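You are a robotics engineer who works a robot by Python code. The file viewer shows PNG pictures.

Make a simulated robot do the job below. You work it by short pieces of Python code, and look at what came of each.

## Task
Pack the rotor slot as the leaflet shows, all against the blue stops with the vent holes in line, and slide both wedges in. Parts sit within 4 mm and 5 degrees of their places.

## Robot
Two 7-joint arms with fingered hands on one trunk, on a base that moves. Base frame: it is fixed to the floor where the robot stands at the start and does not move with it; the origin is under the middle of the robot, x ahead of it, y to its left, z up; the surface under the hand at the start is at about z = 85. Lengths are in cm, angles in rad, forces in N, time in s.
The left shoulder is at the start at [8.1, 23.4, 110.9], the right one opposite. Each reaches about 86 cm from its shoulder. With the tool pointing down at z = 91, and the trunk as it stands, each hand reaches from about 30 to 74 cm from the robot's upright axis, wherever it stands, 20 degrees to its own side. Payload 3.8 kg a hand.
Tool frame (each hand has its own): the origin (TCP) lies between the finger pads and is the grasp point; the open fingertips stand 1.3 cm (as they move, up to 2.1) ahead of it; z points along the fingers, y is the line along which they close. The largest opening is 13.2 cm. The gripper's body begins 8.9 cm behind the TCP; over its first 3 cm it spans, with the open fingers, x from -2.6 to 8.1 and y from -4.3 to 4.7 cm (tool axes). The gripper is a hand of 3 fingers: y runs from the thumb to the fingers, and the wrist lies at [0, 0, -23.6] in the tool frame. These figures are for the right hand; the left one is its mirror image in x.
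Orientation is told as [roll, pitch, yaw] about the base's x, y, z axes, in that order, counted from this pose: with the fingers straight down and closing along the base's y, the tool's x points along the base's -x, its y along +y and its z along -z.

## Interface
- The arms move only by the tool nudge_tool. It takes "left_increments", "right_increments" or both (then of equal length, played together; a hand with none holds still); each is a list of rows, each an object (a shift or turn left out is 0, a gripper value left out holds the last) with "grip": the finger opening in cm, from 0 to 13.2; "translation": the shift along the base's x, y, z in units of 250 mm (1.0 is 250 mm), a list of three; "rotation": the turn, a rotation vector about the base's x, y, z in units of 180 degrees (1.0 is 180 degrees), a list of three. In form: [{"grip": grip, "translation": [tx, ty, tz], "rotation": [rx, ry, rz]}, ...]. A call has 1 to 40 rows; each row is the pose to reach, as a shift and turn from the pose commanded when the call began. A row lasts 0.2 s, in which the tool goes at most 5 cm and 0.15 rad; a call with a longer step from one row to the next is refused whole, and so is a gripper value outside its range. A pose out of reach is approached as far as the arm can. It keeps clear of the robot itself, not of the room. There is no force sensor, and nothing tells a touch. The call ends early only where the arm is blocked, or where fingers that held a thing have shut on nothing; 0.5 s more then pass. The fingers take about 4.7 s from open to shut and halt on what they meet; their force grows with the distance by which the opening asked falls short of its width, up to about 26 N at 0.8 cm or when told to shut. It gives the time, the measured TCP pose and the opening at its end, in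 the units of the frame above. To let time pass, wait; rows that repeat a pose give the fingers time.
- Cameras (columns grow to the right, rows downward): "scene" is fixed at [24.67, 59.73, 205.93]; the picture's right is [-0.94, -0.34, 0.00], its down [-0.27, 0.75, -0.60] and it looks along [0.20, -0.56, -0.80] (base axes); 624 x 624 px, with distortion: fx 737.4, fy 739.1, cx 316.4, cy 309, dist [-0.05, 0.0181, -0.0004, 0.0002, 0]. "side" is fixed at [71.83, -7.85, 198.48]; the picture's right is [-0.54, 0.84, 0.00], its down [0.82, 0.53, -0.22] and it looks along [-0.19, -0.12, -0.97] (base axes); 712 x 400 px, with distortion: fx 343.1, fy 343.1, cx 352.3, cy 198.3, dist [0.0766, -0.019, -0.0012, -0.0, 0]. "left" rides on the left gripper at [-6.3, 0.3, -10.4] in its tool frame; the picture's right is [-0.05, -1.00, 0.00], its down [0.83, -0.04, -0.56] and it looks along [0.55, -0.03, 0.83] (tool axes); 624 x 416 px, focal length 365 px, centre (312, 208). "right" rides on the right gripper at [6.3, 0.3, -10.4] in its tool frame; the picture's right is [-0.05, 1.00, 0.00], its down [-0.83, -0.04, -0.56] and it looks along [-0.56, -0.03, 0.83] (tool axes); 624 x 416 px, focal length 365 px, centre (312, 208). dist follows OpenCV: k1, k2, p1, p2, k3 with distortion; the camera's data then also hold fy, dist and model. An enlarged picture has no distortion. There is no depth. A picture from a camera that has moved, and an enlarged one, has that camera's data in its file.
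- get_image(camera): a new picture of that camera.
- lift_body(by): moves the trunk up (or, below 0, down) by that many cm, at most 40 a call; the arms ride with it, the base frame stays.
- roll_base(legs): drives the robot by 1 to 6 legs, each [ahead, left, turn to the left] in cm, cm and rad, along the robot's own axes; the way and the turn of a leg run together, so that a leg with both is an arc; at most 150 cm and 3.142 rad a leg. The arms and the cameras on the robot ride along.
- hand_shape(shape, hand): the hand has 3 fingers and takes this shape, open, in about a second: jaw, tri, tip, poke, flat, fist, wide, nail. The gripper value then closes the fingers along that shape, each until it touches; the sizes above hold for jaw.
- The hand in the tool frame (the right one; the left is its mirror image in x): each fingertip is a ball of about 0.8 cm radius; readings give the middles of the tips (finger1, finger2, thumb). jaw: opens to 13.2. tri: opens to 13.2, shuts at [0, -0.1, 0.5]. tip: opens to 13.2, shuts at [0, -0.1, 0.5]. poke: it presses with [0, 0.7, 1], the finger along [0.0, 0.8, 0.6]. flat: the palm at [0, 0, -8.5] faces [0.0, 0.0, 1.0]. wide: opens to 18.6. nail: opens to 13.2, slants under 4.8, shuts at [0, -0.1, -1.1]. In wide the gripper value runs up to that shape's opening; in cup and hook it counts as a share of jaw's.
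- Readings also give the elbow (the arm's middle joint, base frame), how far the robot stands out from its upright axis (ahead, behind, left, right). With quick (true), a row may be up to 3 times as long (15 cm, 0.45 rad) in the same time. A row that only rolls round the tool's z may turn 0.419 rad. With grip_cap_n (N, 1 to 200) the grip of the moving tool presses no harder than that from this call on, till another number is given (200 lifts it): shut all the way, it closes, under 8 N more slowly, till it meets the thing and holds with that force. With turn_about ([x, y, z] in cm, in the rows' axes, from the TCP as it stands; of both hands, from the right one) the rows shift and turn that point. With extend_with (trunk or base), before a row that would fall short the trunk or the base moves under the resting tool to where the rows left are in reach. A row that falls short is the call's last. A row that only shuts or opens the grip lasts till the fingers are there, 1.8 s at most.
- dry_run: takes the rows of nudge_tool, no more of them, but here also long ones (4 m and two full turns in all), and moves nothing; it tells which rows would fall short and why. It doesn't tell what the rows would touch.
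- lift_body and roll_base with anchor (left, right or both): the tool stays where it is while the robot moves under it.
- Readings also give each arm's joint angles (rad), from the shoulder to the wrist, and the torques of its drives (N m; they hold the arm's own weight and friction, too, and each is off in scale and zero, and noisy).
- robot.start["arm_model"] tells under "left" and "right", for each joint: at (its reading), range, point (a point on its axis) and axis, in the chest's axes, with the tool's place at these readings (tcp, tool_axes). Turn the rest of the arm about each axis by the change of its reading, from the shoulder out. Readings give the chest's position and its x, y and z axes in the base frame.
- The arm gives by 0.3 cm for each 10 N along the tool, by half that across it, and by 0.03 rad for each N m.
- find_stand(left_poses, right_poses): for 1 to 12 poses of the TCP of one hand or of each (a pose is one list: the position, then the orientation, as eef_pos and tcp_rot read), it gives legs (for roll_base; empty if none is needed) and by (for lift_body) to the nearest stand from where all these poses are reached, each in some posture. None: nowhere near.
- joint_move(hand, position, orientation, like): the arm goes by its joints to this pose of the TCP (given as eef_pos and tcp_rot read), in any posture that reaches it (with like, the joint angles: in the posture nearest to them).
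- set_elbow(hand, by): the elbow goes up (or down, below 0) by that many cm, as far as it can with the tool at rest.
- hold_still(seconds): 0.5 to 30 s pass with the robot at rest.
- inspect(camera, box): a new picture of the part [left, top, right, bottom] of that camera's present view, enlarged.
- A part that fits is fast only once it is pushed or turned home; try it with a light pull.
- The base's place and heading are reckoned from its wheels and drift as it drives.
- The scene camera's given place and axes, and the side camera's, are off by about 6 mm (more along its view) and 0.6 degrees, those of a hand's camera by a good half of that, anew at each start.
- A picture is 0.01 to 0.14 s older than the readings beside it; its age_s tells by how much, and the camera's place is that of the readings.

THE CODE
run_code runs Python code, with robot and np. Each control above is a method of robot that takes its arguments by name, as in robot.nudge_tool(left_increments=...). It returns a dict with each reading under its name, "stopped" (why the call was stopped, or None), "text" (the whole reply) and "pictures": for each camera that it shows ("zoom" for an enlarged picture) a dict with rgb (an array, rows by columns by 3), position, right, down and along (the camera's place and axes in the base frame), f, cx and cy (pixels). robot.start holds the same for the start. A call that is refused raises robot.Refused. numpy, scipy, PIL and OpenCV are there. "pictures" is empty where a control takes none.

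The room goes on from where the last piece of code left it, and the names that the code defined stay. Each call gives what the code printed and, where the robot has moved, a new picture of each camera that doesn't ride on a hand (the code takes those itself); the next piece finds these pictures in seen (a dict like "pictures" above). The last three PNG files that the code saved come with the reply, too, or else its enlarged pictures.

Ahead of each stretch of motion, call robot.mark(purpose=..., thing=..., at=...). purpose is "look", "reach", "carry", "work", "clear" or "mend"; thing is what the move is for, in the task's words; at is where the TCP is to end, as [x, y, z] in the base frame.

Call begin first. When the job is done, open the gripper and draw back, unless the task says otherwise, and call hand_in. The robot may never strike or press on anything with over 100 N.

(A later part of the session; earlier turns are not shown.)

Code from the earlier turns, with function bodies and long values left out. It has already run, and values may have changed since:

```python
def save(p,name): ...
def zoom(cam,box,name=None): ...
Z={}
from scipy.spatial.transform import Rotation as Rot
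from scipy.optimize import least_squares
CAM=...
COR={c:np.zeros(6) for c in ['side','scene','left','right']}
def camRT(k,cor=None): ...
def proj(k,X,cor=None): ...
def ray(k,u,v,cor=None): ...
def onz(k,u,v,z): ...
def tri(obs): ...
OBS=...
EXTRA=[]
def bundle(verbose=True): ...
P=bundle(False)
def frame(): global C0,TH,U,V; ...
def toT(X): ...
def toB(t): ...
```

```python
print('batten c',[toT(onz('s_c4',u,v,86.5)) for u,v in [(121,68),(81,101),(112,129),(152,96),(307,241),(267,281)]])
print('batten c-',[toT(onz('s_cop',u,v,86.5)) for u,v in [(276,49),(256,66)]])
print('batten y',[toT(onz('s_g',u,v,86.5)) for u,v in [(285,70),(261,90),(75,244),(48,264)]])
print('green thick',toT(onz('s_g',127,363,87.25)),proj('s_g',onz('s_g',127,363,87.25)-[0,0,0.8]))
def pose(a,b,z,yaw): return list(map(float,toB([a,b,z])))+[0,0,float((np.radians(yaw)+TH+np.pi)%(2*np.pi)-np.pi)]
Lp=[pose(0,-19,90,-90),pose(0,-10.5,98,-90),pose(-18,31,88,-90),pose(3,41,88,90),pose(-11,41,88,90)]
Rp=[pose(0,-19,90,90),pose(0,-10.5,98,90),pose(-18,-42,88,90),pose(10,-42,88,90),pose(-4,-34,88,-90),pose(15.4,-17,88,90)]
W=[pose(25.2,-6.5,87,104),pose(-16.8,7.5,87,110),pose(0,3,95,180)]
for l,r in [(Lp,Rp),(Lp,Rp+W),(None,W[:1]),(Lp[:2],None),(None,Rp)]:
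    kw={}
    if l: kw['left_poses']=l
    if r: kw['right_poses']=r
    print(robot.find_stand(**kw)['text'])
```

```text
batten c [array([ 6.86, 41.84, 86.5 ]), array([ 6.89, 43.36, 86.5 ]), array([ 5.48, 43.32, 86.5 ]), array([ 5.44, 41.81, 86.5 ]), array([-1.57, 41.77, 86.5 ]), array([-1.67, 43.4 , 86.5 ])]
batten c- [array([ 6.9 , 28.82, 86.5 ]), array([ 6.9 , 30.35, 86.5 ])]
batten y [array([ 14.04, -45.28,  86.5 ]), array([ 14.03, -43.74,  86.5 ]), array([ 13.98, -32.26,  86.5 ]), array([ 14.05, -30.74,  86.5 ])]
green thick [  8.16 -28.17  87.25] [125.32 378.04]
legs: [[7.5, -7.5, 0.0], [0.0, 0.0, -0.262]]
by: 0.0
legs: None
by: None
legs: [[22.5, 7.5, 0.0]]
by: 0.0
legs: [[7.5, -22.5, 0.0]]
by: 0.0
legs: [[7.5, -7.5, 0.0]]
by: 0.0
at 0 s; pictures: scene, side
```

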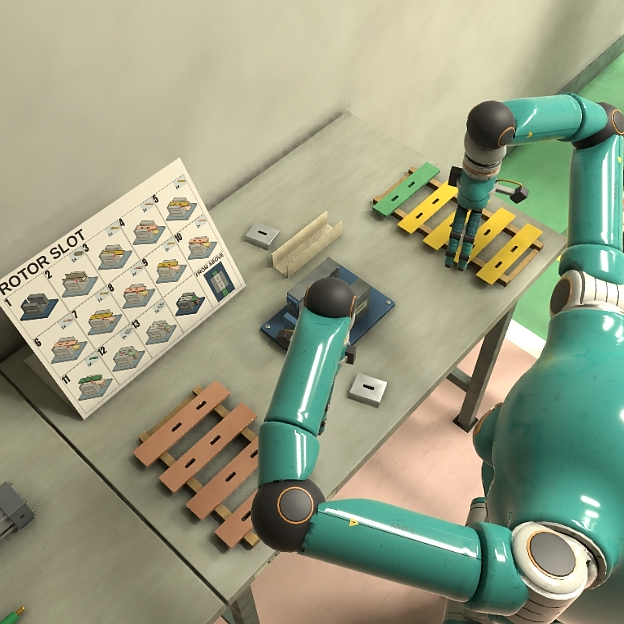

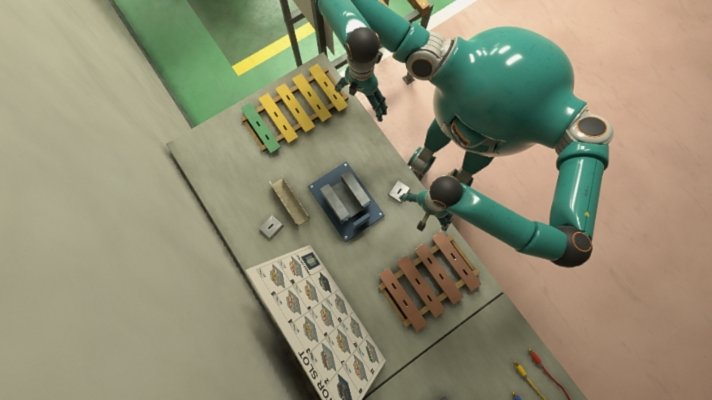

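```python
R0=np.diag([-1.,1,-1])
def Rz(a): return Rot.from_rotvec([0,0,a]).as_matrix()
def rpy2R(r): return Rot.from_euler('xyz',r).as_matrix()@R0
S=robot.start
CMD={h:(np.array(S[h+'_eef_pos'],float),rpy2R(S[h+'_tcp_rot'])) for h in('left','right')}
def dry_at(base,hand,wps,show=True):
    # base=(a,b,heading deg rel. table); wps (a,b,z,yaw deg, unwrapped)
    hd=np.radians(base[2]); p0,Rr=CMD[hand]; rows=[]; y0=base[2]; pp=None
    for a,b,z,yaw in wps:
        q=Rz(-hd)@np.array([a-base[0],b-base[1],z])
        n=int(abs(yaw-y0)//100)+1
        for i in range(1,n+1):
            qq=q if pp is None else pp+(q-pp)*i/n
            yy=y0+(yaw-y0)*i/n
            rv=Rot.from_matrix(Rz(np.radians(yy)-hd)@R0@Rr.T).as_rotvec()
            rows.append({'translation':list((qq-p0)/25),'rotation':list(rv/np.pi)})
        pp=q;y0=yaw
    r=robot.dry_run(**{hand+'_increments':rows})
    if show: print(hand,len(rows),r['text'])
    return r
B=(-46,-2,8)
r=dry_at(B,'right',[(15.4,-16,95,90),(15.4,-16,88,90),(15.4,-16,100,90),(0,-9,100,90),(0,-9,90,90),(0,-14,90,90),(-18,-42,93,90),(-18,-42,87.5,90),(-18,-42,98,90),(0,-10.5,98,90),(0,-19,90,90),(10,-42,88,90)])
print(r.keys())
dry_at(B,'right',[(0,-19,90,90),(-4,-34.5,93,270),(-4,-34.5,87.5,270),(-4,-34.5,98,270),(0,-10.5,98,90)])
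dry_at(B,'right',[(0,-19,90,90),(-4,-34.5,93,-90),(-4,-34.5,87.5,-90),(-4,-34.5,98,-90),(0,-10.5,98,90)])
dry_at(B,'right',[(0,-19,94,90),(25.3,-6.5,95,194),(25.3,-6.5,87,194),(0,-10.5,98,180),(0,3,95,180),(-16.8,7.5,87,200)])
dry_at(B,'left',[(-18,32,95,-90),(-18,32,88,-90),(-18,32,99,-90),(0,-10.5,99,-90),(0,-10.5,90,-90),(0,-20,90,-90),(0,-14,99,-90),(-11,38,99,90),(-11,38,88,90),(3,38,88,90)])
```

```text
right 12 right hand would fall short: row 1, 2, 3, 4, 5, 10 (row 1: joint 2 at its end (1 is at the shoulder); short by 6.6 cm and 0.279 rad; another posture of the arm reaches the last pose; with extend_with the robot looks for a place from which the rows are in reach)
right fingertips at the last pose, as now bent (base frame): [[42.4, -47.7, 87.5], [42.7, -45.3, 87.5], [57.3, -48.6, 87.6]]
dict_keys(['stopped', 'text', 'right hand would fall short', 'right fingertips at the last pose, as now bent (base frame)', 'pictures'])
right 7 right hand would fall short: row 3, 4, 5, 6, 7 (row 3: joint 2, 7 at its end (1 is at the shoulder); short by 0.7 cm and 0.541 rad; another posture of the arm reaches the last pose; with extend_with the robot looks for a place from which the rows are in reach)
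right fingertips at the last pose, as now bent (base frame): [[36.8, -15.1, 97.5], [37.2, -12.7, 97.5], [51.8, -16.0, 97.6]]
right 7 right hand would fall short: row 3, 4, 5, 6, 7 (row 3: joint 2, 7 at its end (1 is at the shoulder); short by 3.0 cm and 0.628 rad; another posture of the arm reaches the last pose; with extend_with the robot looks for a place from which the rows are in reach)
right fingertips at the last pose, as now bent (base frame): [[36.8, -15.1, 97.5], [37.2, -12.7, 97.5], [51.8, -16.0, 97.6]]
right 7 right hand would fall short: row 2, 3, 4, 5, 6, 7 (row 2: joint 2 at its end (1 is at the shoulder); short by 6.8 cm and 0.436 rad; another posture of the arm reaches the last pose; with extend_with the robot looks for a place from which the rows are in reach)
right fingertips at the last pose, as now bent (base frame): [[32.9, -1.8, 86.5], [30.6, -2.3, 86.5], [28.7, 12.6, 86.6]]
left 11 every row is in reach
left fingertips at the last pose, as now bent (base frame): [[46.9, 35.1, 87.6], [46.6, 32.7, 87.6], [61.5, 31.8, 87.7]]
at 0 s; pictures: scene, side
```

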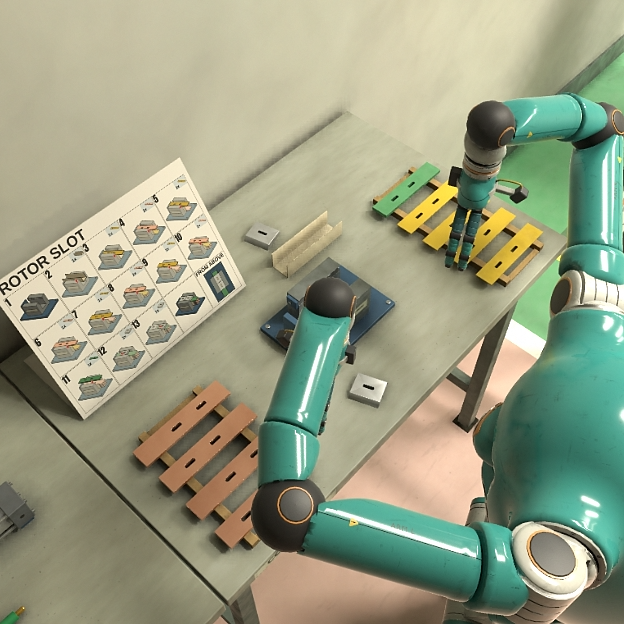

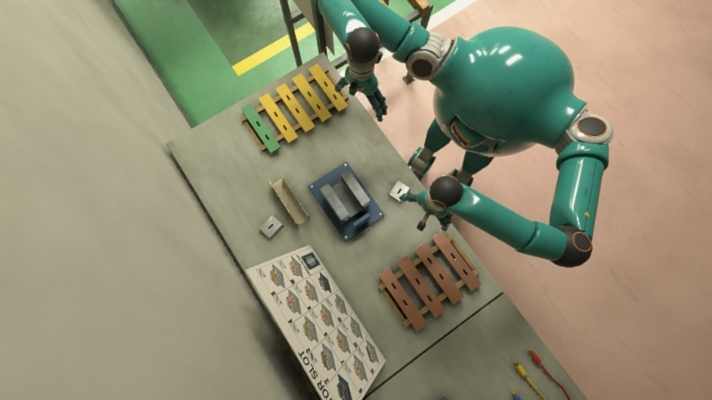

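```python
AM=S['arm_model']
CH=(np.array(S['chest position'],float),np.array(S['chest axes'],float).T)
def fk(h,q,ch=None):
    m=AM[h]; R=np.eye(3);t=np.zeros(3);pts=[];axs=[]
    for i in range(7):
        ax=np.array(m['axis'][i]);ax=ax/np.linalg.norm(ax);pt=np.array(m['point'][i])
        pts.append(R@pt+t);axs.append(R@ax)
        Ri=Rot.from_rotvec(ax*(q[i]-m['at'][i])).as_matrix()
        t=R@(pt-Ri@pt)+t;R=R@Ri
    cp,cR=ch or CH
    return cp+cR@(R@np.array(m['tcp'])+t), cR@R@np.array(m['tool_axes']).T, np.array(pts)@cR.T+cp, np.array(axs)@cR.T
for h in AM: 
    p,R,pts,_=fk(h,S[h+'_joint angles']);print(p,R.round(2).tolist(),pts[3])
def ik(h,p,R,q0,ez=None,ch=None):
    rg=np.array(AM[h]['range'])
    def f(q):
        pp,RR,pts,_=fk(h,q,ch)
        r=list(pp-p)+list(30*Rot.from_matrix(RR@R.T).as_rotvec())+list(0.02*(q-q0))
        if ez is not None: r.append(0.02*(pts[3][2]-ez))
        return r
    s=least_squares(f,np.clip(q0,rg[:,0]+.051,rg[:,1]-.051),bounds=(rg[:,0]+.05,rg[:,1]-.05))
    return s.x,np.linalg.norm(s.fun[:6]),fk(h,s.x,ch)[2][3]
def test(base,h,wps,q,ez=112):
    hd=np.radians(base[2])
    for a,b,z,yaw in wps:
        p=Rz(-hd)@np.array([a-base[0],b-base[1],z]);R=Rz(np.radians(yaw)-hd)@R0
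        q,e,el=ik(h,p,R,np.array(q),ez);print((a,b,z,yaw),q,round(e,2),Rz(hd)@el+[base[0],base[1],0])
test((-44,0,10),'right',[(15.4,-16,95,90),(15.4,-16,88,90),(0,-10,100,90),(0,-19,90,90),(-18,-42,87.5,90),(-18,-42,98,90),(10,-42,88,90),(-4,-34.5,87.5,180),(-4,-34.5,87.5,270),(-4,-34.5,87.5,90),(-4,-34.5,87.5,-90),(25.3,-6.5,87,14),(25.3,-6.5,87,104),(25.3,-6.5,87,194),(25.3,-6.5,96,194),(0,3,95,180),(-16.8,7.5,87,200)],[2.1,0.7,1.2,1.7,-1.3,1.68,0])
test((-44,0,10),'left',[(-18,32,95,-90),(-18,32,88,-90),(0,-10.5,99,-90),(0,-20,90,-90),(-11,38,99,90),(3,38,88,90)],S['left_joint angles'])
```

```text
[43.88 -0.67 98.69] [[-1.0, 0.0, -0.0], [0.0, 1.0, -0.0], [0.0, -0.0, -1.0]] [ 39.14  28.61 118.3 ]
[ 29.49 -32.63 109.41] [[-1.0, 0.0, 0.0], [0.0, 1.0, 0.0], [-0.0, 0.0, -1.0]] [ 12.27 -53.75 120.68]
(15.4, -16, 95, 90) [ 1.73  1.17 -0.96  1.55 -1.54  1.8   0.95] 0.0 [ -3.88 -37.84 111.87]
(15.4, -16, 88, 90) [ 1.75  1.21 -1.21  1.59 -1.51  1.55  0.95] 0.0 [ -4.28 -38.51 111.97]
(0, -10, 100, 90) [ 1.72  1.15 -0.73  2.07 -1.33  1.95  1.54] 0.0 [ -3.61 -37.33 112.04]
(0, -19, 90, 90) [ 1.45  1.5  -0.85  2.23 -1.45  1.61  1.28] 0.0 [-11.25 -46.66 111.99]
(-18, -42, 87.5, 90) [ 1.5   2.52 -1.57  2.46 -1.38  1.08  0.42] 2.92 [-39.13 -49.65 125.05]
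(-18, -42, 98, 90) [ 2.38  2.52 -1.57  2.4  -1.21  1.94  0.59] 3.71 [-38.94 -53.17 112.87]
(10, -42, 88, 90) [ 0.87  1.69 -0.44  1.61 -1.46  1.54  0.41] 0.0 [-18.42 -51.27 112.22]
(-4, -34.5, 87.5, 180) [-0.17  1.65  0.61  2.22 -1.49  1.54 -0.75] 0.0 [-26.47 -54.21 111.88]
(-4, -34.5, 87.5, 270) [-0.18  1.65  0.61  2.22 -1.49  1.53 -2.32] 0.0 [-26.47 -54.2  111.99]
(-4, -34.5, 87.5, 90) [-0.18  1.65  0.62  2.22 -1.49  1.53  0.82] 0.0 [-26.48 -54.2  112.01]
(-4, -34.5, 87.5, -90) [-0.18  1.65  0.61  2.22 -1.49  1.53 -2.32] 0.0 [-26.47 -54.2  111.99]
(25.3, -6.5, 87, 14) [-0.81  2.52  0.92  1.99 -2.14  0.61 -2.95] 22.85 [ -9.35 -37.99 121.44]
(25.3, -6.5, 87, 104) [-0.4   2.52  0.38  1.75 -2.81 -0.53 -2.95] 37.34 [-12.85 -38.24 127.15]
(25.3, -6.5, 87, 194) [-0.59  2.52  0.98  1.14 -2.81 -1.96 -2.95] 68.14 [-11.01 -37.3  125.36]
(25.3, -6.5, 96, 194) [-0.48  2.52  0.99  1.16 -2.81 -1.96 -2.95] 63.97 [-12.16 -37.11 127.17]
(0, 3, 95, 180) [ 1.05  2.52  0.81  2.46 -2.81 -1.2  -2.95] 45.5 [-37.06 -43.21 133.42]
(-16.8, 7.5, 87, 200) [ 1.1   2.52  1.38  2.46 -2.81 -1.21 -2.95] 39.51 [-39.47 -43.78 132.35]
(-18, 32, 95, -90) [ 1.05  1.4  -0.11  2.46 -1.25  1.96 -2.  ] 0.33 [-31.55  55.74 106.66]
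(-18, 32, 88, -90) [ 0.84  1.27 -0.14  2.46 -1.52  1.96 -2.09] 1.38 [-32.87  55.01 100.51]
(0, -10.5, 99, -90) [ 2.07  0.08 -0.88  1.2  -1.73  1.95 -1.79] 0.0 [ -8.86  15.99 111.97]
(0, -20, 90, -90) [ 2.19 -0.2  -1.18  0.75 -1.6   1.63 -1.92] 0.0 [-12.84   6.96 111.95]
(-11, 38, 99, 90) [ 1.24  1.56 -0.33  2.14 -1.29  1.91  0.8 ] 0.0 [-32.43  55.99 112.05]
(3, 38, 88, 90) [ 1.66  1.33 -1.14  1.71 -1.51  1.56  0.59] 0.0 [-23.34  52.18 111.91]
at 0 s; pictures: none, as the robot has not moved
```

```python
BT=(-52,-1,4)
x0,y0,h0=S['robot x, y, heading']
tgt=toB([BT[0],BT[1],0])[:2]-[x0,y0]; turn=TH+np.radians(BT[2])-h0
M=np.array([[np.sin(turn),-(1-np.cos(turn))],[1-np.cos(turn),np.sin(turn)]])/turn
leg=np.linalg.solve(M,tgt); print(tgt,leg,turn)
robot.mark(purpose='reach',thing='slot liner',at=[float(x) for x in toB([15.4,-16,88])])
r=robot.roll_base(legs=[[float(leg[0]),float(leg[1]),float(turn)]],anchor='left'); print(r['text']); LAST=r
```

```text
[ 3.23 -3.91] [ 3.86 -3.34] -0.33293955306374556
time_s: 4.0
left_eef_pos: [43.99, -0.48, 98.77]
left_tcp_rot: [-0.004, 0.0, 0.0]
left_gripper_width: 13.18
left_shape: jaw
left_fingertips: [[-1.2, 7.39, 0.5], [1.17, 7.37, 0.52], [0.0, -7.48, 0.42]]
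left_joint angles: [2.058, 1.014, -1.164, 2.018, -1.279, 1.676, 0.093]
left_joint torques: [15.22, 2.54, 5.86, -2.1, -0.13, -0.09, 0.0]
left_elbow: [43.76, 29.27, 118.51]
right_eef_pos: [25.59, -38.9, 109.6]
right_tcp_rot: [0.0, 0.001, -0.167]
right_gripper_width: 13.18
right_shape: jaw
right_fingertips: [[1.22, 7.39, 0.44], [-1.22, 7.4, 0.45], [-0.01, -7.52, 0.35]]
right_joint angles: [0.721, 1.916, 0.452, 2.166, -0.852, 1.932, 2.541]
right_joint torques: [3.15, 8.33, 4.38, -4.12, -0.06, 0.0, -0.09]
right_elbow: [5.01, -56.81, 120.48]
trunk travel left (down, up): [-39.7, 8.5]
robot x, y, heading: [2.15, -1.83, -0.165]
stands out: [49.9, 28.0, 43.9, 61.0]
chest position: [5.33, -2.57, 109.72]
chest axes: [[0.8994, -0.151, -0.4103], [0.1656, 0.9862, 0.0], [0.4046, -0.0679, 0.9119]]
stopped in leg 1: the robot was blocked (the scanner: something stands in an arm's way); the commanded pose is now the measured one
at 4 s; pictures: scene, side
```

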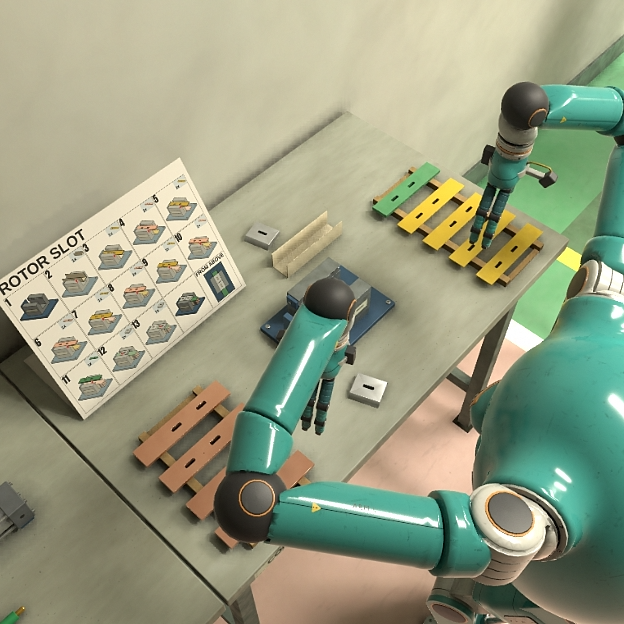

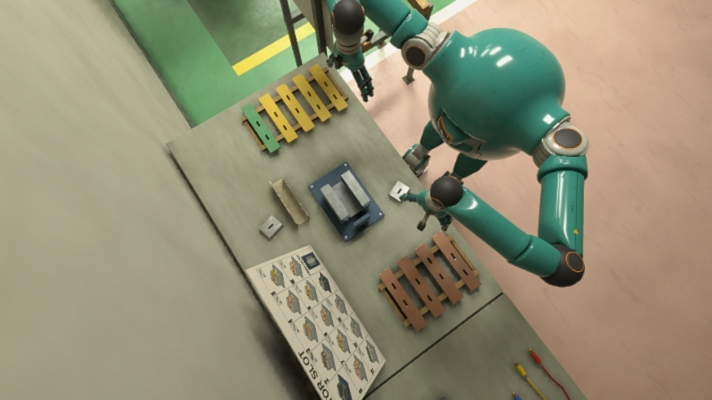

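```python
Z['ob1']=zoom('side',[260,0,460,112],'a.png');Z['ob2']=zoom('scene',[424,0,624,200],'b.png');CAM['ob1']='side';CAM['ob2']='scene'
Z['r1']=robot.get_image(camera='right')['pictures']['right'];CAM['r1']='right';save(Z['r1'],'c.png')
print(toT(LAST['right_elbow']),toT(LAST['left_elbow']),toT(list(LAST['robot x, y, heading'][:2])+[0]))
```

```text
[-29.65 -48.69 120.48] [-27.83  45.69 118.51] [-53.88   0.74   0.  ]
at 4 s; pictures: a.png, b.png, c.png
```

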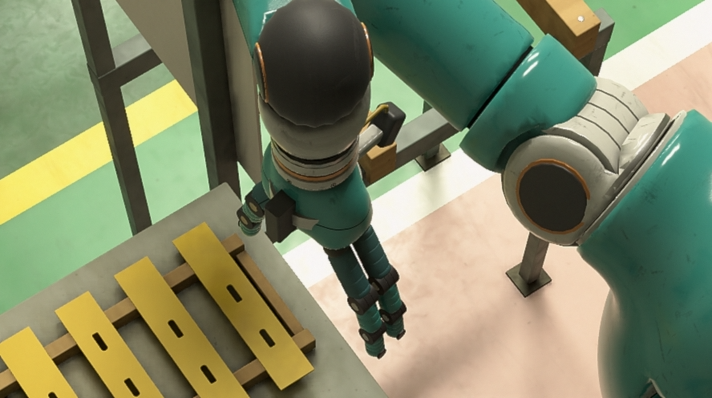

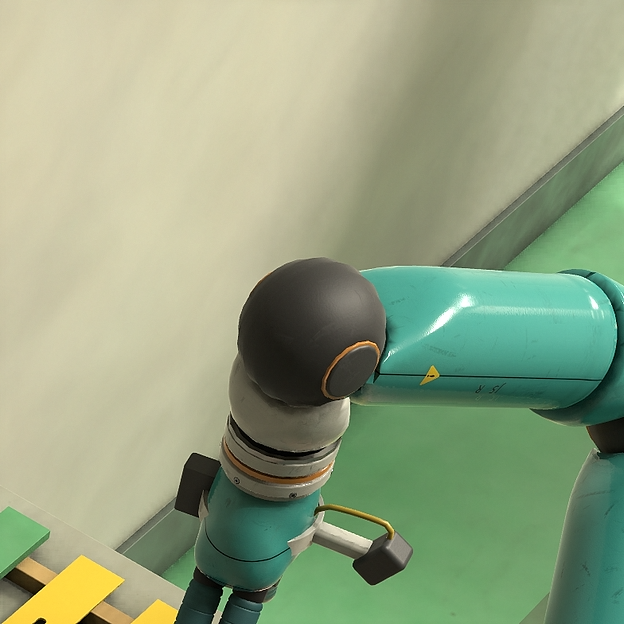

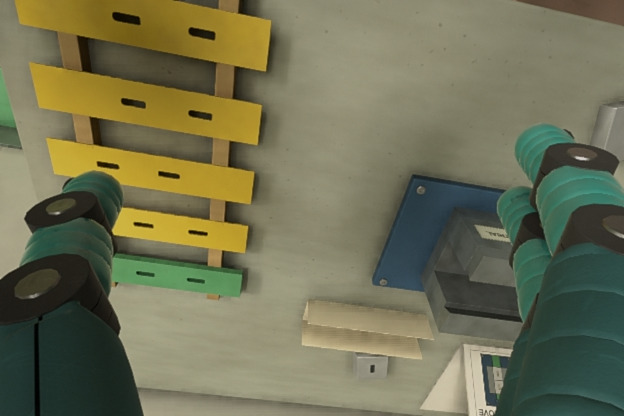

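```python
print('feet',toT(onz('ob1',528,278,0)),toT(onz('ob1',432,156,0)),toT(onz('l0',406,272,0)),toT(onz('l0',466,295,0)))
for nm,u,v in [('post1 lo',225,180),('post1 hi',202,2),('post2 lo',140,225),('post2 hi',88,2),('wood',580,20),('wood2',378,160),('cross',105,72),('board',195,105)]:
    print(nm,[toT(onz('ob1',u,v,z)).round(0).tolist() for z in (0,30,60,90,120)])
print('scene edge',[[toT(onz('ob2',623,v,z)).round(0).tolist() for z in (100,120,140)] for v in (0,250)])
zoom('side',[260,0,380,68],'a.png'); zoom('scene',[444,180,624,360],'b.png'); zoom('left',[354,236,624,416],'c.png')
```

```text
feet [-86.71 -60.49   0.  ] [-86.87 -90.64   0.  ] [-86.72 -59.23  -0.  ] [-86.57 -89.93   0.  ]
post1 lo [[-53.0, -108.0, 0.0], [-43.0, -88.0, 30.0], [-33.0, -69.0, 60.0], [-23.0, -49.0, 90.0], [-13.0, -29.0, 120.0]]
post1 hi [[-70.0, -143.0, 0.0], [-58.0, -118.0, 30.0], [-45.0, -93.0, 60.0], [-33.0, -68.0, 90.0], [-20.0, -43.0, 120.0]]
post2 lo [[-35.0, -109.0, 0.0], [-28.0, -89.0, 30.0], [-21.0, -69.0, 60.0], [-13.0, -49.0, 90.0], [-6.0, -30.0, 120.0]]
post2 hi [[-52.0, -155.0, 0.0], [-42.0, -128.0, 30.0], [-33.0, -101.0, 60.0], [-23.0, -75.0, 90.0], [-13.0, -48.0, 120.0]]
wood [[-127.0, -99.0, 0.0], [-106.0, -81.0, 30.0], [-85.0, -62.0, 60.0], [-64.0, -44.0, 90.0], [-43.0, -26.0, 120.0]]
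wood2 [[-78.0, -96.0, 0.0], [-65.0, -78.0, 30.0], [-51.0, -60.0, 60.0], [-37.0, -42.0, 90.0], [-24.0, -24.0, 120.0]]
cross [[-46.0, -140.0, 0.0], [-38.0, -115.0, 30.0], [-29.0, -91.0, 60.0], [-20.0, -66.0, 90.0], [-11.0, -42.0, 120.0]]
board [[-57.0, -124.0, 0.0], [-46.0, -102.0, 30.0], [-36.0, -80.0, 60.0], [-25.0, -58.0, 90.0], [-15.0, -36.0, 120.0]]
scene edge [[[5.0, -122.0, 100.0], [-7.0, -86.0, 120.0], [-19.0, -51.0, 140.0]], [[-12.0, -90.0, 100.0], [-21.0, -61.0, 120.0], [-29.0, -31.0, 140.0]]]
at 4 s; pictures: a.png, b.png, c.png
```

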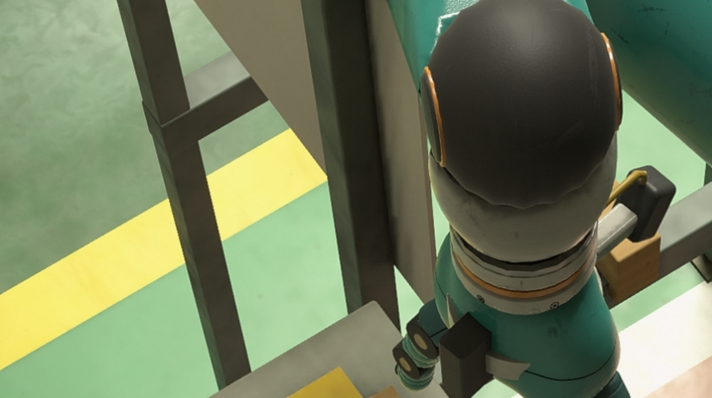

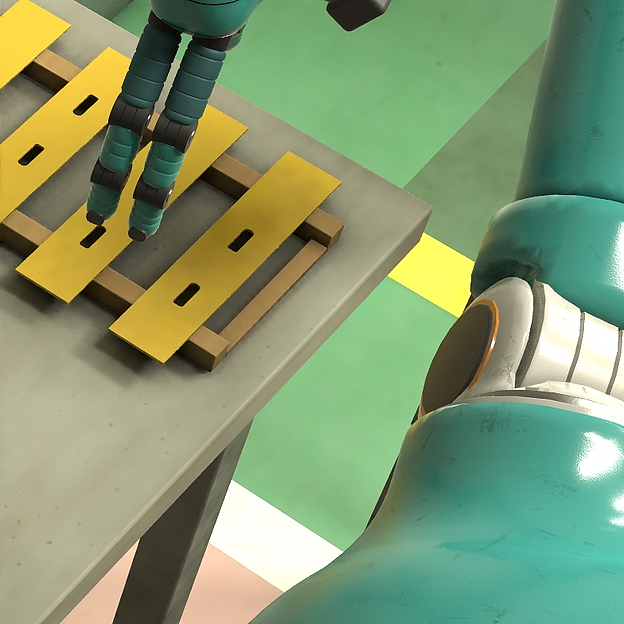

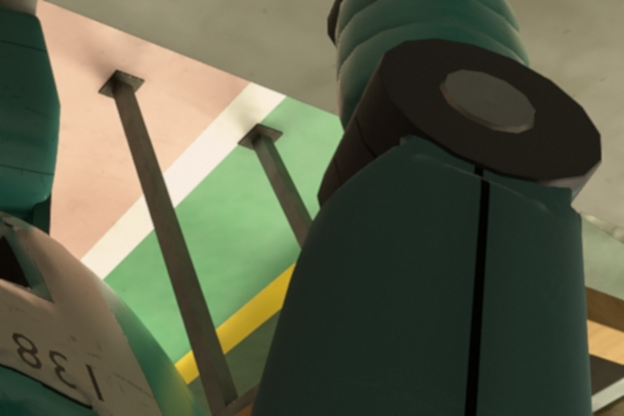

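```python
def chest(r): return (np.array(r['chest position'],float),np.array(r['chest axes'],float).T)
ch=chest(LAST); q0=np.array(LAST['right_joint angles'])
ps=pose(15.4,-17.2,97,90)
for ez in (112,117):
    q,e,el=ik('right',np.array(ps[:3]),rpy2R(ps[3:]),np.array([1.73,1.17,-.96,1.3,-1.54,1.8,.95]),ez,ch); print(q,e,toT(el))
    for s in np.linspace(0,1,7):
        p,R,pts,_=fk('right',q0+s*(q-q0),ch); print('  ',toT(p),toT(pts[3]))
QL=q
```

```text
[ 1.79  1.04 -0.87  1.01 -1.74  1.88  0.59] 2.950952168131242e-05 [ -9.93 -30.57 112.03]
   [-17.69 -24.25 109.44] [-29.46 -48.83 120.71]
   [-10.77 -24.96 109.38] [-26.94 -49.1  116.59]
   [ -3.98 -25.24 107.59] [-23.53 -47.86 113.15]
   [  2.24 -24.3  104.46] [-19.63 -45.17 110.79]
   [  7.54 -22.12 100.91] [-15.73 -41.2  109.79]
   [ 11.83 -19.43  98.03] [-12.35 -36.22 110.23]
   [ 15.4 -17.2  97. ] [ -9.93 -30.57 112.03]
[ 2.    1.12 -1.37  1.02 -1.41  1.68  0.59] 2.6730683195890547e-05 [-10.77 -31.18 116.93]
   [-17.69 -24.25 109.44] [-29.46 -48.83 120.71]
   [-11.45 -24.   108.63] [-26.93 -49.   116.95]
   [ -5.1  -23.1  106.27] [-23.44 -47.67 114.02]
   [  0.78 -21.17 102.81] [-19.5  -44.93 112.4 ]
   [  5.94 -18.78  99.18] [-15.7  -41.03 112.35]
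   [ 10.62 -17.11  96.68] [-12.63 -36.31 113.92]
   [ 15.4 -17.2  97. ] [-10.77 -31.18 116.93]
at 4 s; pictures: none, as the robot has not moved
```

```python
robot.mark(purpose='reach',thing='slot liner',at=[float(x) for x in toB([15.4,-17.2,88])])
ps=pose(15.4,-17.2,97,90)
r=robot.joint_move(hand='right',position=ps[:3],orientation=ps[3:],like=[1.9,1.08,-1.12,1.01,-1.57,1.78,0.59]); print(r['text']); LAST=r
def snap(key,cam,box=None,name=None):
    Z[key]=zoom(cam,box) if box is not None else robot.get_image(camera=cam)['pictures'][cam]
    CAM[key]=cam
    if name: save(Z[key],name)
    return Z[key]
snap('r2','right',name='a.png'); snap('l1','left',name='b.png')
```

```text
time_s: 7.1
left_eef_pos: [44.0, -0.47, 98.75]
left_tcp_rot: [-0.004, 0.0, 0.0]
left_gripper_width: 13.18
left_shape: jaw
left_fingertips: [[-1.2, 7.39, 0.5], [1.17, 7.37, 0.52], [0.0, -7.48, 0.42]]
left_joint angles: [2.054, 1.014, -1.166, 2.018, -1.283, 1.674, 0.091]
left_joint torques: [15.52, 1.93, 6.53, -1.98, -0.02, -0.07, 0.02]
left_elbow: [43.76, 29.27, 118.51]
right_eef_pos: [58.77, -45.35, 96.97]
right_tcp_rot: [0.003, 0.001, 1.168]
right_gripper_width: 13.18
right_shape: jaw
right_fingertips: [[1.22, 7.39, 0.44], [-1.22, 7.4, 0.45], [-0.01, -7.52, 0.35]]
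right_joint angles: [1.878, 1.084, -1.101, 1.007, -1.581, 1.784, 0.59]
right_joint torques: [14.61, 5.02, 5.85, -0.58, -0.2, 0.0, -0.03]
right_elbow: [29.54, -47.92, 114.4]
trunk travel left (down, up): [-39.7, 8.5]
robot x, y, heading: [2.15, -1.83, -0.165]
stands out: [71.9, 28.0, 43.9, 47.3]
chest position: [5.2, -2.49, 109.82]
chest axes: [[0.9002, -0.1512, -0.4083], [0.1656, 0.9862, -0.0001], [0.4027, -0.0675, 0.9128]]
at 7 s; pictures: scene, side, a.png, b.png
```

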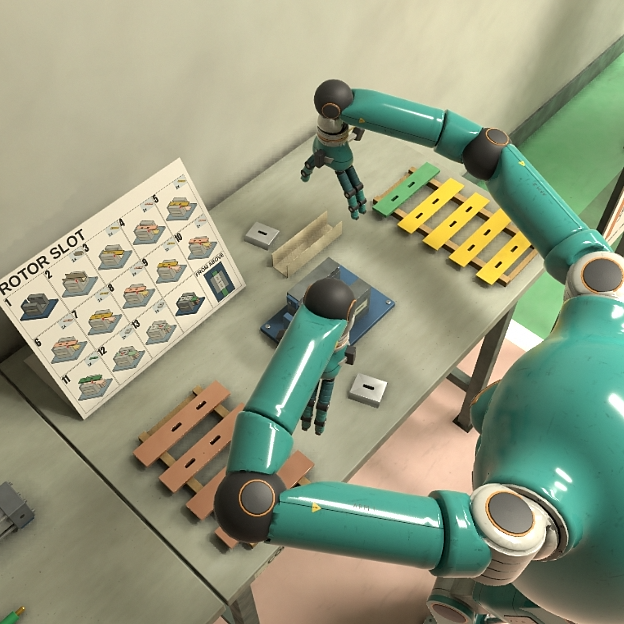

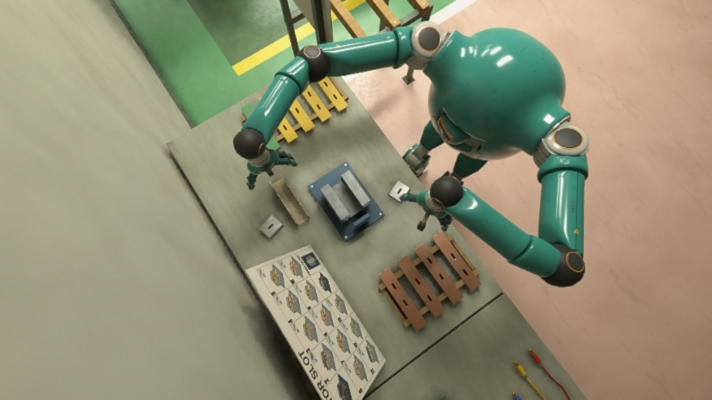

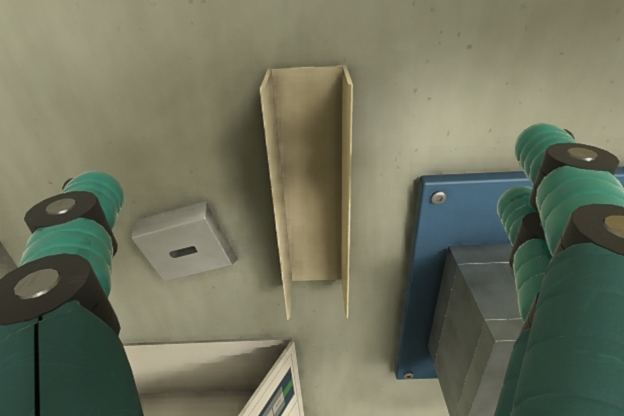

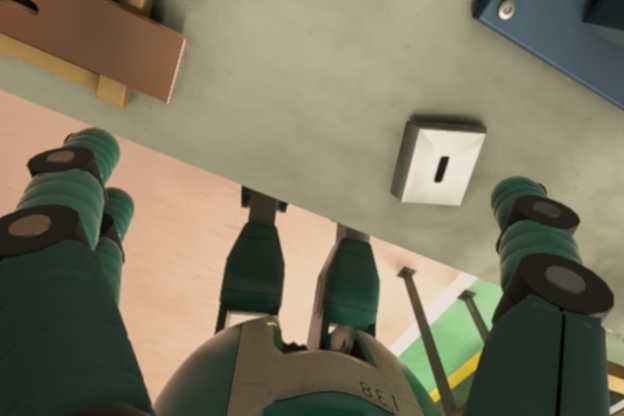

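```python
snap('r2a','right',[250,45,364,121],'a.png');snap('r2b','right',[265,255,379,331],'b.png');snap('r2c','right',[120,195,255,285],'c.png')
```

```text
at 7 s; pictures: a.png, b.png, c.png
```

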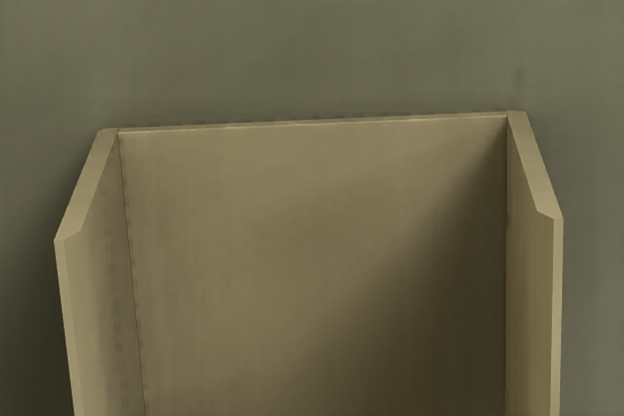

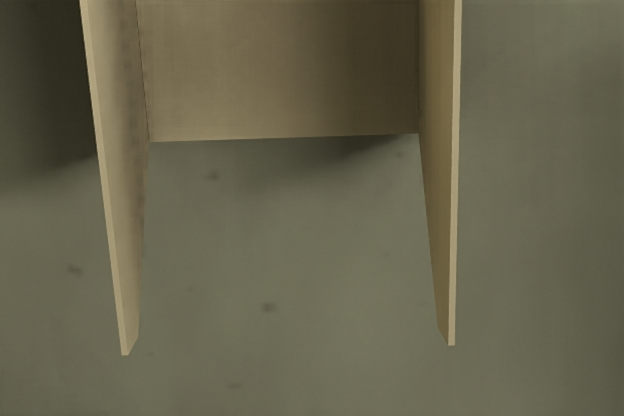

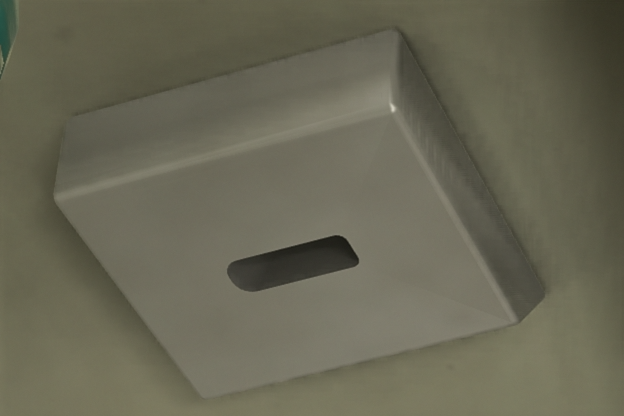

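```python
snap('r2d','right',[294,165,624,385],'a.png');snap('s_h','scene',[285,125,389,229],'b.png');snap('d_h','side',[215,135,334,202],'c.png')
def toolRT(r,h): return rpy2R(r[h+'_tcp_rot']),np.array(r[h+'_eef_pos'],float)
def tips(r,h): R,t=toolRT(r,h); return np.array(r[h+'_fingertips'])@R.T+t
for k in ('s_h','d_h','r2'): print(k,proj(k,tips(LAST,'right')))
```

```text
s_h [[450.28 510.83]
 [403.93 549.5 ]
 [107.24 322.95]]
d_h [[453.68 147.39]
 [478.39 183.81]
 [221.03 319.29]]
r2 [[544.04 153.86]
 [523.2  216.18]
 [ 97.54 205.67]]
at 7 s; pictures: a.png, b.png, c.png
```

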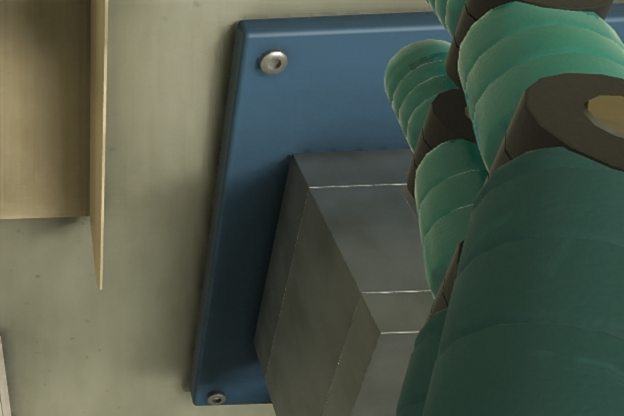

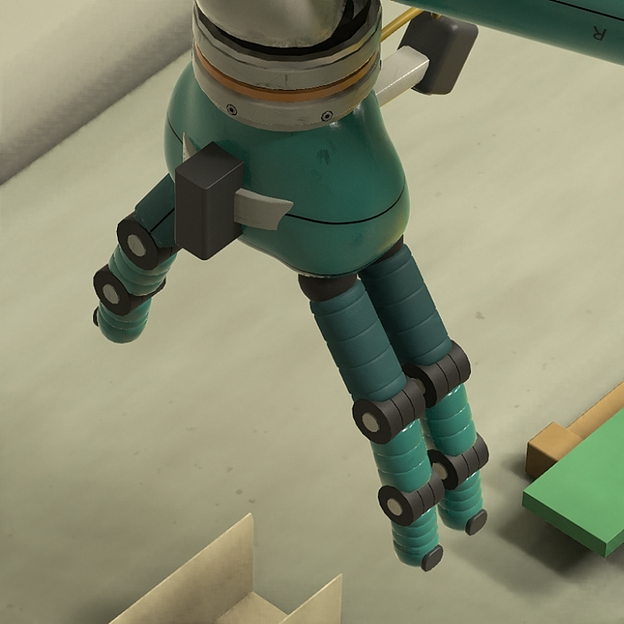

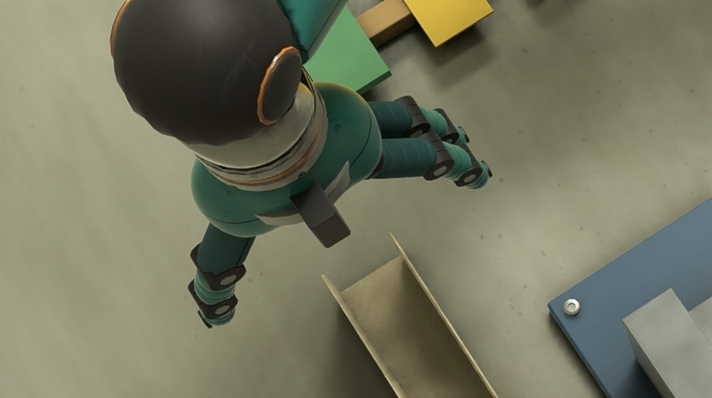

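```python
import cv2
from scipy.ndimage import map_coordinates,gaussian_filter
STAND={k:0 for k in Z}
for k in ['r1','r2','r2a','r2b','r2c','r2d','l1']: STAND[k]=1
CUR=1
FR={0:np.array([C0[0],C0[1],TH]),1:np.array([C0[0],C0[1],TH])}
def b2t(X,s=None,fr=None):
    f=(fr or FR)[CUR if s is None else s]; return (np.asarray(X,float)-[f[0],f[1],0])@Rz(f[2])
def t2b(X,s=None):
    f=FR[CUR if s is None else s]; return np.asarray(X,float)@Rz(f[2]).T+[f[0],f[1],0]
PC={}
def camRT(k,cor=None,fr=None,pc=None):
    p=Z[k]; c=(cor or COR)[CAM[k]]; s=STAND[k] if CAM[k] in('left','right') else 0
    R=np.stack([p['right'],p['down'],p['along']],1).astype(float)
    Uu,_,Vt=np.linalg.svd(R); R=Uu@Vt; f=(fr or FR)[s]
    return Rz(-f[2])@R@Rot.from_rotvec(c[3:]).as_matrix(), b2t(np.array(p['position'])+R@c[:3],s,fr)
def snap(key,cam,box=None,name=None):
    Z[key]=zoom(cam,[float(x) for x in box]) if box is not None else robot.get_image(camera=cam)['pictures'][cam]
    CAM[key]=cam;STAND[key]=CUR
    if name: save(Z[key],name)
    return Z[key]
def add(n,*o): OBS.setdefault(n,[]).extend(o)
add('scrB',('r2d',273.5,62),('r1',383,282.5),('d_h',571.5,306.5));add('scrC',('r2d',216.5,398.5));add('scrA',('r1',420.5,190.5))
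add('cFO-',('r2d',381,333));add('linFT-',('r2a',54,241));add('linNT-',('r2a',563,219));add('linFT+',('r2b',121,355));add('linNT+',('r2b',455,345))
add('linNB-',('r2a',526,111));add('w2h',('r2c',293,263.5),('r1',372.3,369))
add('y2h-',('r1',126,18.5));add('y2h+',('r1',202,34.5),('yel',405.5,193.5));add('y4h-',('r1',108,165));add('y4h+',('r1',168.5,174.5))
for n in ['w1a','w1b','w1c','w1d','w2a','w2b','floorF-','y2h-','y2h+','y4h-','y4h+']: OBS.pop(n)
add('y1h-',('r1',126,18.5));add('y1h+',('r1',202,34.5))
add('y2h-',('yel',371,145),('s_yel',398,337),('r0',24,21),('r1',133,103));add('y2h+',('yel',405.5,193.5),('r0',102,50),('r1',200,116))
add('y3h-',('yel',290,159),('r1',108,165));add('y3h+',('yel',324,208),('r0',63.5,113),('r1',168.5,174.5))
add('y4h-',('yel',243,222.5),('s_yel',229,235.5),('s_g',421.5,278),('r0',31.5,167),('r1',143,225));add('y4h+',('yel',277.5,272),('s_yel',177,282.5),('s_g',324.5,364),('r1',198,233))
add('gh-',('r1',145,274),('s_g',276,178.5));add('gh+',('r1',196,280.5),('s_g',178,261.5))
add('scrC',('s_stop',104.5,426.5));add('scrD',('l1',506,9.5));add('w1h',('l1',441.5,169.5));add('c1N-',('l1',168.5,102))
KNOWN=[] # (picture, stand, point in reported base frame, u, v, sigma px)
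tp=tips(LAST,'right')
for k,uv,sg in [('s_h',[(461,508),(415,546),(122,321)],2.5),('d_h',[None,(474,174),(219,311)],2),('r2',[(543,152),(521,211),(97,199)],3)]:
    for X,o in zip(tp,uv):
        if o: KNOWN.append((k,1,X,o[0],o[1],sg))
LEVEL=[['scrA','scrB','scrC','scrD'],['cFO-','cFI-','cFO+','cFI+','cNI-','cNO-','cNI+','cNO+'],['w1h','w2h'],['linFT-','linFT+','linNT-','linNT+'],[f'y{i}h{s}' for i in(1,2,3,4) for s in '+-'],['gh+','gh-','c4h-','c4h+','c3h-','c3h+','c2h+','c1N-']]
def bundle(verbose=False):
    global P
    names=[n for n in OBS if len(OBS[n])>1]; cams=list(COR); st=list(FR); n0=24+3*len(st)
    x0=np.concatenate([COR[c] for c in cams]+[FR[s] for s in st]+[tri(OBS[n]) for n in names])
    keys=sorted(set(o[0] for n in names for o in OBS[n])|set(o[0] for o in KNOWN))
    ob=[(i,keys.index(k),u,v) for i,n in enumerate(names) for k,u,v in OBS[n]]
    I=np.array([o[0] for o in ob]);K=np.array([o[1] for o in ob]);UV=np.array([o[2:] for o in ob],float)
    F=np.array([[Z[k]['f'],Z[k]['cx'],Z[k]['cy']] for k in keys]); cache={}
    def res(x):
        cor={c:x[6*i:6*i+6] for i,c in enumerate(cams)};fr={s:x[24+3*i:27+3*i] for i,s in enumerate(st)}; X=x[n0:].reshape(-1,3); Q=dict(zip(names,X))
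        key=x[:n0].tobytes()
        if key not in cache:
            RT=[camRT(k,cor,fr) for k in keys]; Rs=np.array([a for a,b in RT]);ts=np.array([b for a,b in RT]); r=[]
            for k,s,Xb,u,v,sg in KNOWN:
                j=keys.index(k);q=(b2t(Xb,s,fr)-ts[j])@Rs[j]; r+=list((F[j,0]*q[:2]/q[2]+F[j,1:]-[u,v])/sg)
            for c in cams:
                s=1 if c in('side','scene') else 0.55
                r+=list(cor[c][:3]/(np.array([.4,.4,.7])*s))+list(cor[c][3:]/(0.007*s))
            for s in st[1:]: r+=list((b2t([0,0,0],s,fr)-b2t([0,0,0],s-1,fr))[:2]/0.3)+[(fr[s][2]-fr[s-1][2])/0.01]
            cache[key]=(Rs,ts,r)
        Rs,ts,r=cache[key]; r=list(r)
        q=np.einsum('ni,nij->nj',X[I]-ts[K],Rs[K]); sg=np.hypot(0.7,0.035*F[K,0]/q[:,2])
        e=(F[K,0:1]*q[:,:2]/q[:,2:]+F[K,1:]-UV)/sg[:,None]
        for g in LEVEL:
            z=np.array([Q[n][2] for n in g if n in Q]); r+=list((z-z.mean())/0.02)
        for n,t in {'cFO-':(5.5,-6),'cFO+':(5.5,6),'cNO-':(-5.5,-6),'cNO+':(-5.5,6),'scrA':(-6.9,-10.4),'scrB':(6.9,-10.4),'scrC':(6.9,10.4),'scrD':(-6.9,10.4)}.items(): r+=list((Q[n][:2]-t)/0.02)
        return np.concatenate([e.ravel(),r])
    s=least_squares(res,x0,loss='soft_l1',f_scale=2,x_scale='jac')
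    for i,c in enumerate(cams): COR[c]=s.x[6*i:6*i+6]
    for i,c in enumerate(st): FR[c]=s.x[24+3*i:27+3*i]
    P=dict(zip(names,s.x[n0:].reshape(-1,3)))
    for n in names:
        e=[(k,round(float(np.linalg.norm(proj(k,P[n])-[u,v])*np.linalg.norm(P[n]-camRT(k)[1])/Z[k]['f']),2)) for k,u,v in OBS[n]]; e=[x for x in e if x[1]>0.09]
        if verbose or e: print(n,P[n],e)
    print('known',[(k,(proj(k,b2t(Xb,s_))-[u,v]).round(1).tolist()) for k,s_,Xb,u,v,sg in KNOWN])
    for c in cams: print(c,COR[c][:3],np.degrees(COR[c][3:]))
    for c in st: print(c,FR[c][:2],np.degrees(FR[c][2]).round(2))
bundle(True)
zb=(P['linNB-'][2]+P['linNB+'][2])/2;zt=P['linFT-'][2]
print('liner bottom',[onz('r2a',u,v,zb) for u,v in[(99,129),(118,128),(507,111),(526,111)]])
print('top',[onz('r2a',u,v,zt) for u,v in[(54,241),(64,241),(553,219),(563,219)]])
def onb(k,u,v,b):
    t,d=ray(k,u,v); return t+d*(b-t[1])/d[1]
def ona(k,u,v,a):
    t,d=ray(k,u,v); return t+d*(a-t[0])/d[0]
print('core end',[onb('r2d',u,v,-6) for u,v in[(294,154),(310,188),(362,293),(381,333)]])
print('groove',[onb('r_fix2',u,v,-6) for u,v in[(124,131),(134,248),(125,266),(137,290)]])
```

```text
scrA [ -6.89 -10.41  86.4 ] [('r1', 0.11)]
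scrB [  6.9 -10.4  86.4] [('r1', 0.11)]
scrC [ 6.9 10.4 86.4] []
scrD [-6.9 10.4 86.4] [('l1', 0.16)]
w1h [-16.74   7.49  86.37] []
w2h [25.24 -6.56 86.37] []
linFT- [ 17.57 -18.97  89.17] []
linFT+ [17.73 -1.95 89.17] []
linNT- [ 13.09 -18.94  89.18] []
linNT+ [13.22 -1.91 89.17] [('lin', 0.13)]
linNB- [ 13.08 -18.94  85.05] []
linNB+ [13.26 -1.93 85.02] []
cFO- [ 5.48 -5.99 94.43] []
cFI- [ 2.41 -6.   94.43] []
cFO+ [ 5.5   6.   94.42] [('fix', 0.11)]
cFI+ [ 2.44  6.02 94.42] []
cNI- [-2.41 -5.99 94.43] []
cNO- [-5.5  -6.   94.43] []
cNI+ [-2.39  6.03 94.42] []
cNO+ [-5.49  6.   94.43] []
stopF- [ 2.89  8.6  92.99] []
y1h+ [-17.94 -33.55  86.74] []
y1h- [-17.95 -39.55  86.74] []
gh+ [ 10.05 -33.49  87.34] []
gh- [ 10.06 -39.52  87.34] []
c4h- [ 2.9  31.49 87.34] []
c4h+ [ 2.91 37.51 87.34] []
c3h- [-4.11 34.55 87.35] []
c3h+ [-4.08 40.52 87.34] []
c2h+ [-11.08  37.48  87.34] []
c1N- [-19.94  26.04  87.34] []
y2h- [-10.96 -39.54  86.74] []
y2h+ [-10.91 -33.53  86.74] []
y3h- [ -3.94 -42.57  86.74] []
y3h+ [ -3.96 -36.57  86.73] []
y4h- [  3.08 -39.54  86.74] []
y4h+ [  3.03 -33.52  86.74] []
known [('s_h', [0.9, 1.3]), ('s_h', [0.2, 1.8]), ('s_h', [-2.1, -1.1]), ('d_h', [3.9, 2.9]), ('d_h', [0.7, -0.1]), ('r2', [1.9, -1.5]), ('r2', [2.8, 2.2]), ('r2', [0.0, 2.8])]
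side [ 0.25 -0.31 -0.13] [ 0.14 -0.14 -0.16]
scene [-0.26  0.09  0.54] [-0.    0.36  0.32]
left [-0.02 -0.09 -0.62] [ 0.08  0.02 -0.07]
right [-0.04 -0.02  0.05] [ 0.16  0.32 -0.33]
0 [ 51.5  -23.57] -23.05
1 [ 51.62 -23.45] -22.74
liner bottom [array([ 17.59, -19.  ,  85.04]), array([ 17.38, -19.  ,  85.04]), array([ 13.25, -18.96,  85.04]), array([ 13.05, -18.95,  85.04])]
top [array([ 17.59, -18.98,  89.17]), array([ 17.51, -18.97,  89.17]), array([ 13.15, -18.95,  89.17]), array([ 13.06, -18.94,  89.17])]
core end [array([ 5.45, -6.  , 86.29]), array([ 5.48, -6.  , 88.24]), array([ 5.47, -6.  , 93.03]), array([ 5.5 , -6.  , 94.48])]
groove [array([ 2.16, -6.  , 88.43]), array([ 2.31, -6.  , 93.03]), array([ 2.95, -6.  , 93.13]), array([ 2.39, -6.  , 94.46])]
at 7 s; pictures: none, as the robot has not moved
```

```python
CMD['right']=(np.array(ps[:3]),rpy2R(ps[3:])); CMD['left']=(np.array([43.995,-0.475,98.76]),rpy2R([-0.004,0,0]))
GR={'left':13.2,'right':13.2}; YAW={'left':23.,'right':90.}
def Rt(yaw,ta=0,tb=0): return Rot.from_euler('XYZ',[ta,tb,yaw],degrees=True).as_matrix()@R0
def vec(p,R,h):
    ta,tb,yaw=Rot.from_matrix(Rz(-FR[CUR][2])@R@R0).as_euler('XYZ',degrees=True)
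    yaw+=360*np.round((YAW[h]-yaw)/360); return np.array([*b2t(p),yaw,ta,tb])
def cur(h): return np.append(vec(*CMD[h],h),GR[h])
def meas(h,r=None): R,t=toolRT(r or LAST,h); return vec(t,R,h)
IDX=dict(a=0,b=1,z=2,yaw=3,ta=4,tb=5,g=6)
def plan(h,wps,start=None):
    # wps: dicts of a,b,z,yaw,ta,tb,g ; v speed (cm/s) of the leg, r corner radius (cm)
    pts=[cur(h) if start is None else np.array(start,float)];T=[0.];rs=[0]
    for w in wps:
        x=pts[-1].copy()
        for k,i in IDX.items():
            if k in w: x[i]=w[k]
        d=x-pts[-1]
        T.append(T[-1]+max(np.linalg.norm(d[:3])/w.get('v',18),np.linalg.norm(d[3:6])/w.get('w',38),abs(d[6])/2.7,0.05)); pts.append(x); rs.append(w.get('r',0))
    pts=np.array(pts);T=np.array(T)
    def at(t):
        x=np.array([np.interp(t,T,pts[:,j]) for j in range(7)])
        for i in range(1,len(T)-1):
            if rs[i]<=0: continue
            f0=min(.5,rs[i]/max(np.linalg.norm(pts[i,:3]-pts[i-1,:3]),1e-6));f1=min(.5,rs[i]/max(np.linalg.norm(pts[i+1,:3]-pts[i,:3]),1e-6))
            t0=T[i]-f0*(T[i]-T[i-1]);t1=T[i]+f1*(T[i+1]-T[i])
            if t0<t<t1:
                s=np.interp(t,[t0,T[i],t1],[0,.5,1]);A=pts[i]+f0*(pts[i-1]-pts[i]);Bq=pts[i]+f1*(pts[i+1]-pts[i])
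                x=(1-s)**2*A+2*s*(1-s)*pts[i]+s*s*Bq
        return x
    e=min(0.4,T[-1]); n=max(1,int(np.ceil((T[-1]+e)/0.2))); D=n*0.2; tt=np.linspace(0,D,n*20+1)
    w=np.clip(np.minimum(tt,D-tt)/e,0,1); s=np.concatenate([[0],np.cumsum((w[1:]+w[:-1])/2)]); s=s/s[-1]*T[-1]
    return [at(t) for t in s[20::20]]
def torows(h,xs):
    p0,Rc=CMD[h];rows=[]
    for x in xs:
        R=Rz(FR[CUR][2])@Rt(*x[3:6])
        row={'translation':[float(v) for v in (t2b(x[:3])-p0)/25],'rotation':[float(v) for v in Rot.from_matrix(R@Rc.T).as_rotvec()/np.pi]}
        if any(abs(y[6]-GR[h])>1e-6 for y in xs): row['grip']=float(np.clip(x[6],0,13.2))
        rows.append(row)
    return rows
def status(hs=('left','right')):
    for h in hs: print(h,'cmd',cur(h),'meas-cmd',meas(h)-cur(h)[:6],'w',LAST[h+'_gripper_width'],'\n  tips',b2t(tips(LAST,h)).round(2).tolist(),'elbow',b2t(LAST[h+'_elbow']).round(0))
def go(left=None,right=None,dry=False,quiet=False,**kw):
    global LAST
    X={h:(w if isinstance(w[0],np.ndarray) else plan(h,w)) for h,w in(('left',left),('right',right)) if w}
    n=max(map(len,X.values()))
    for h in X: X[h]=X[h]+[X[h][-1]]*(n-len(X[h]))
    if dry:
        ix=sorted(set(np.linspace(0,n-1,min(n,40)).round().astype(int)))
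        r=robot.dry_run(**{h+'_increments':torows(h,[X[h][i] for i in ix]) for h in X}); print(n,'rows:',[l for l in r['text'].split('\n') if 'fingertips' not in l]); return 'every row' in r['text']
    m=int(np.ceil(n/np.ceil(n/40)))
    for i in range(0,n,m):
        r=robot.nudge_tool(**{h+'_increments':torows(h,X[h][i:i+m]) for h in X},**kw); LAST=r
        extra=[l for l in r['text'].split('\n') if not l.startswith(('left_','right_','time_s','trunk tr','robot x','stands','chest'))]
        if extra: print(extra)
        for h in X:
            x=X[h][i:i+m][-1]; CMD[h]=(t2b(x[:3]),Rz(FR[CUR][2])@Rt(*x[3:6]));GR[h]=x[6];YAW[h]=x[3]
        if r['stopped']:
            print(r['text']); raise RuntimeError('stopped')
    if not quiet: status(list(X))
def grip(h,g,n=1,**kw):
    x=cur(h);x[6]=g; go(**{h:[x]*n},**kw)
def mark(purpose,thing,at): robot.mark(purpose=purpose,thing=thing,at=[round(float(v),1) for v in t2b(at)])
status()
RW=[dict(a=15.28,b=-17.2,z=91.5,yaw=89.52,g=7.5,r=1),dict(z=88.2,g=6,v=8)]
LW=[dict(a=-18.05,b=32,z=94,yaw=-90,ta=0,tb=0,g=5.3)]
go(left=LW,right=RW,dry=True)
go(right=RW+[dict(z=99),dict(a=0,b=-8.7),dict(z=91.4),dict(b=-14),dict(z=95),dict(a=-18,b=-41.7),dict(z=87.8),dict(z=97),dict(a=0,b=-10.7)],dry=True)
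```

```text
left cmd [-15.91  18.25  98.76  22.74  -0.21  -0.09  13.2 ] meas-cmd [ 0.    0.01 -0.01  0.    0.    0.  ] w 13.18 
  tips [[-17.66, 25.53, 98.22], [-19.84, 24.6, 98.2], [-13.02, 11.35, 98.36]] elbow [-28.  46. 119.]
right cmd [ 15.17 -17.6   97.    89.61  -0.     0.    13.2 ] meas-cmd [-0.11  0.17 -0.03  0.05 -0.06  0.17] w 13.18 
  tips [[7.66, -18.61, 96.55], [7.67, -16.17, 96.54], [22.58, -17.46, 96.6]] elbow [-11. -31. 114.]
17 rows: ['every row is in reach']
52 rows: ['every row is in reach']
at 7 s; pictures: scene, side
```

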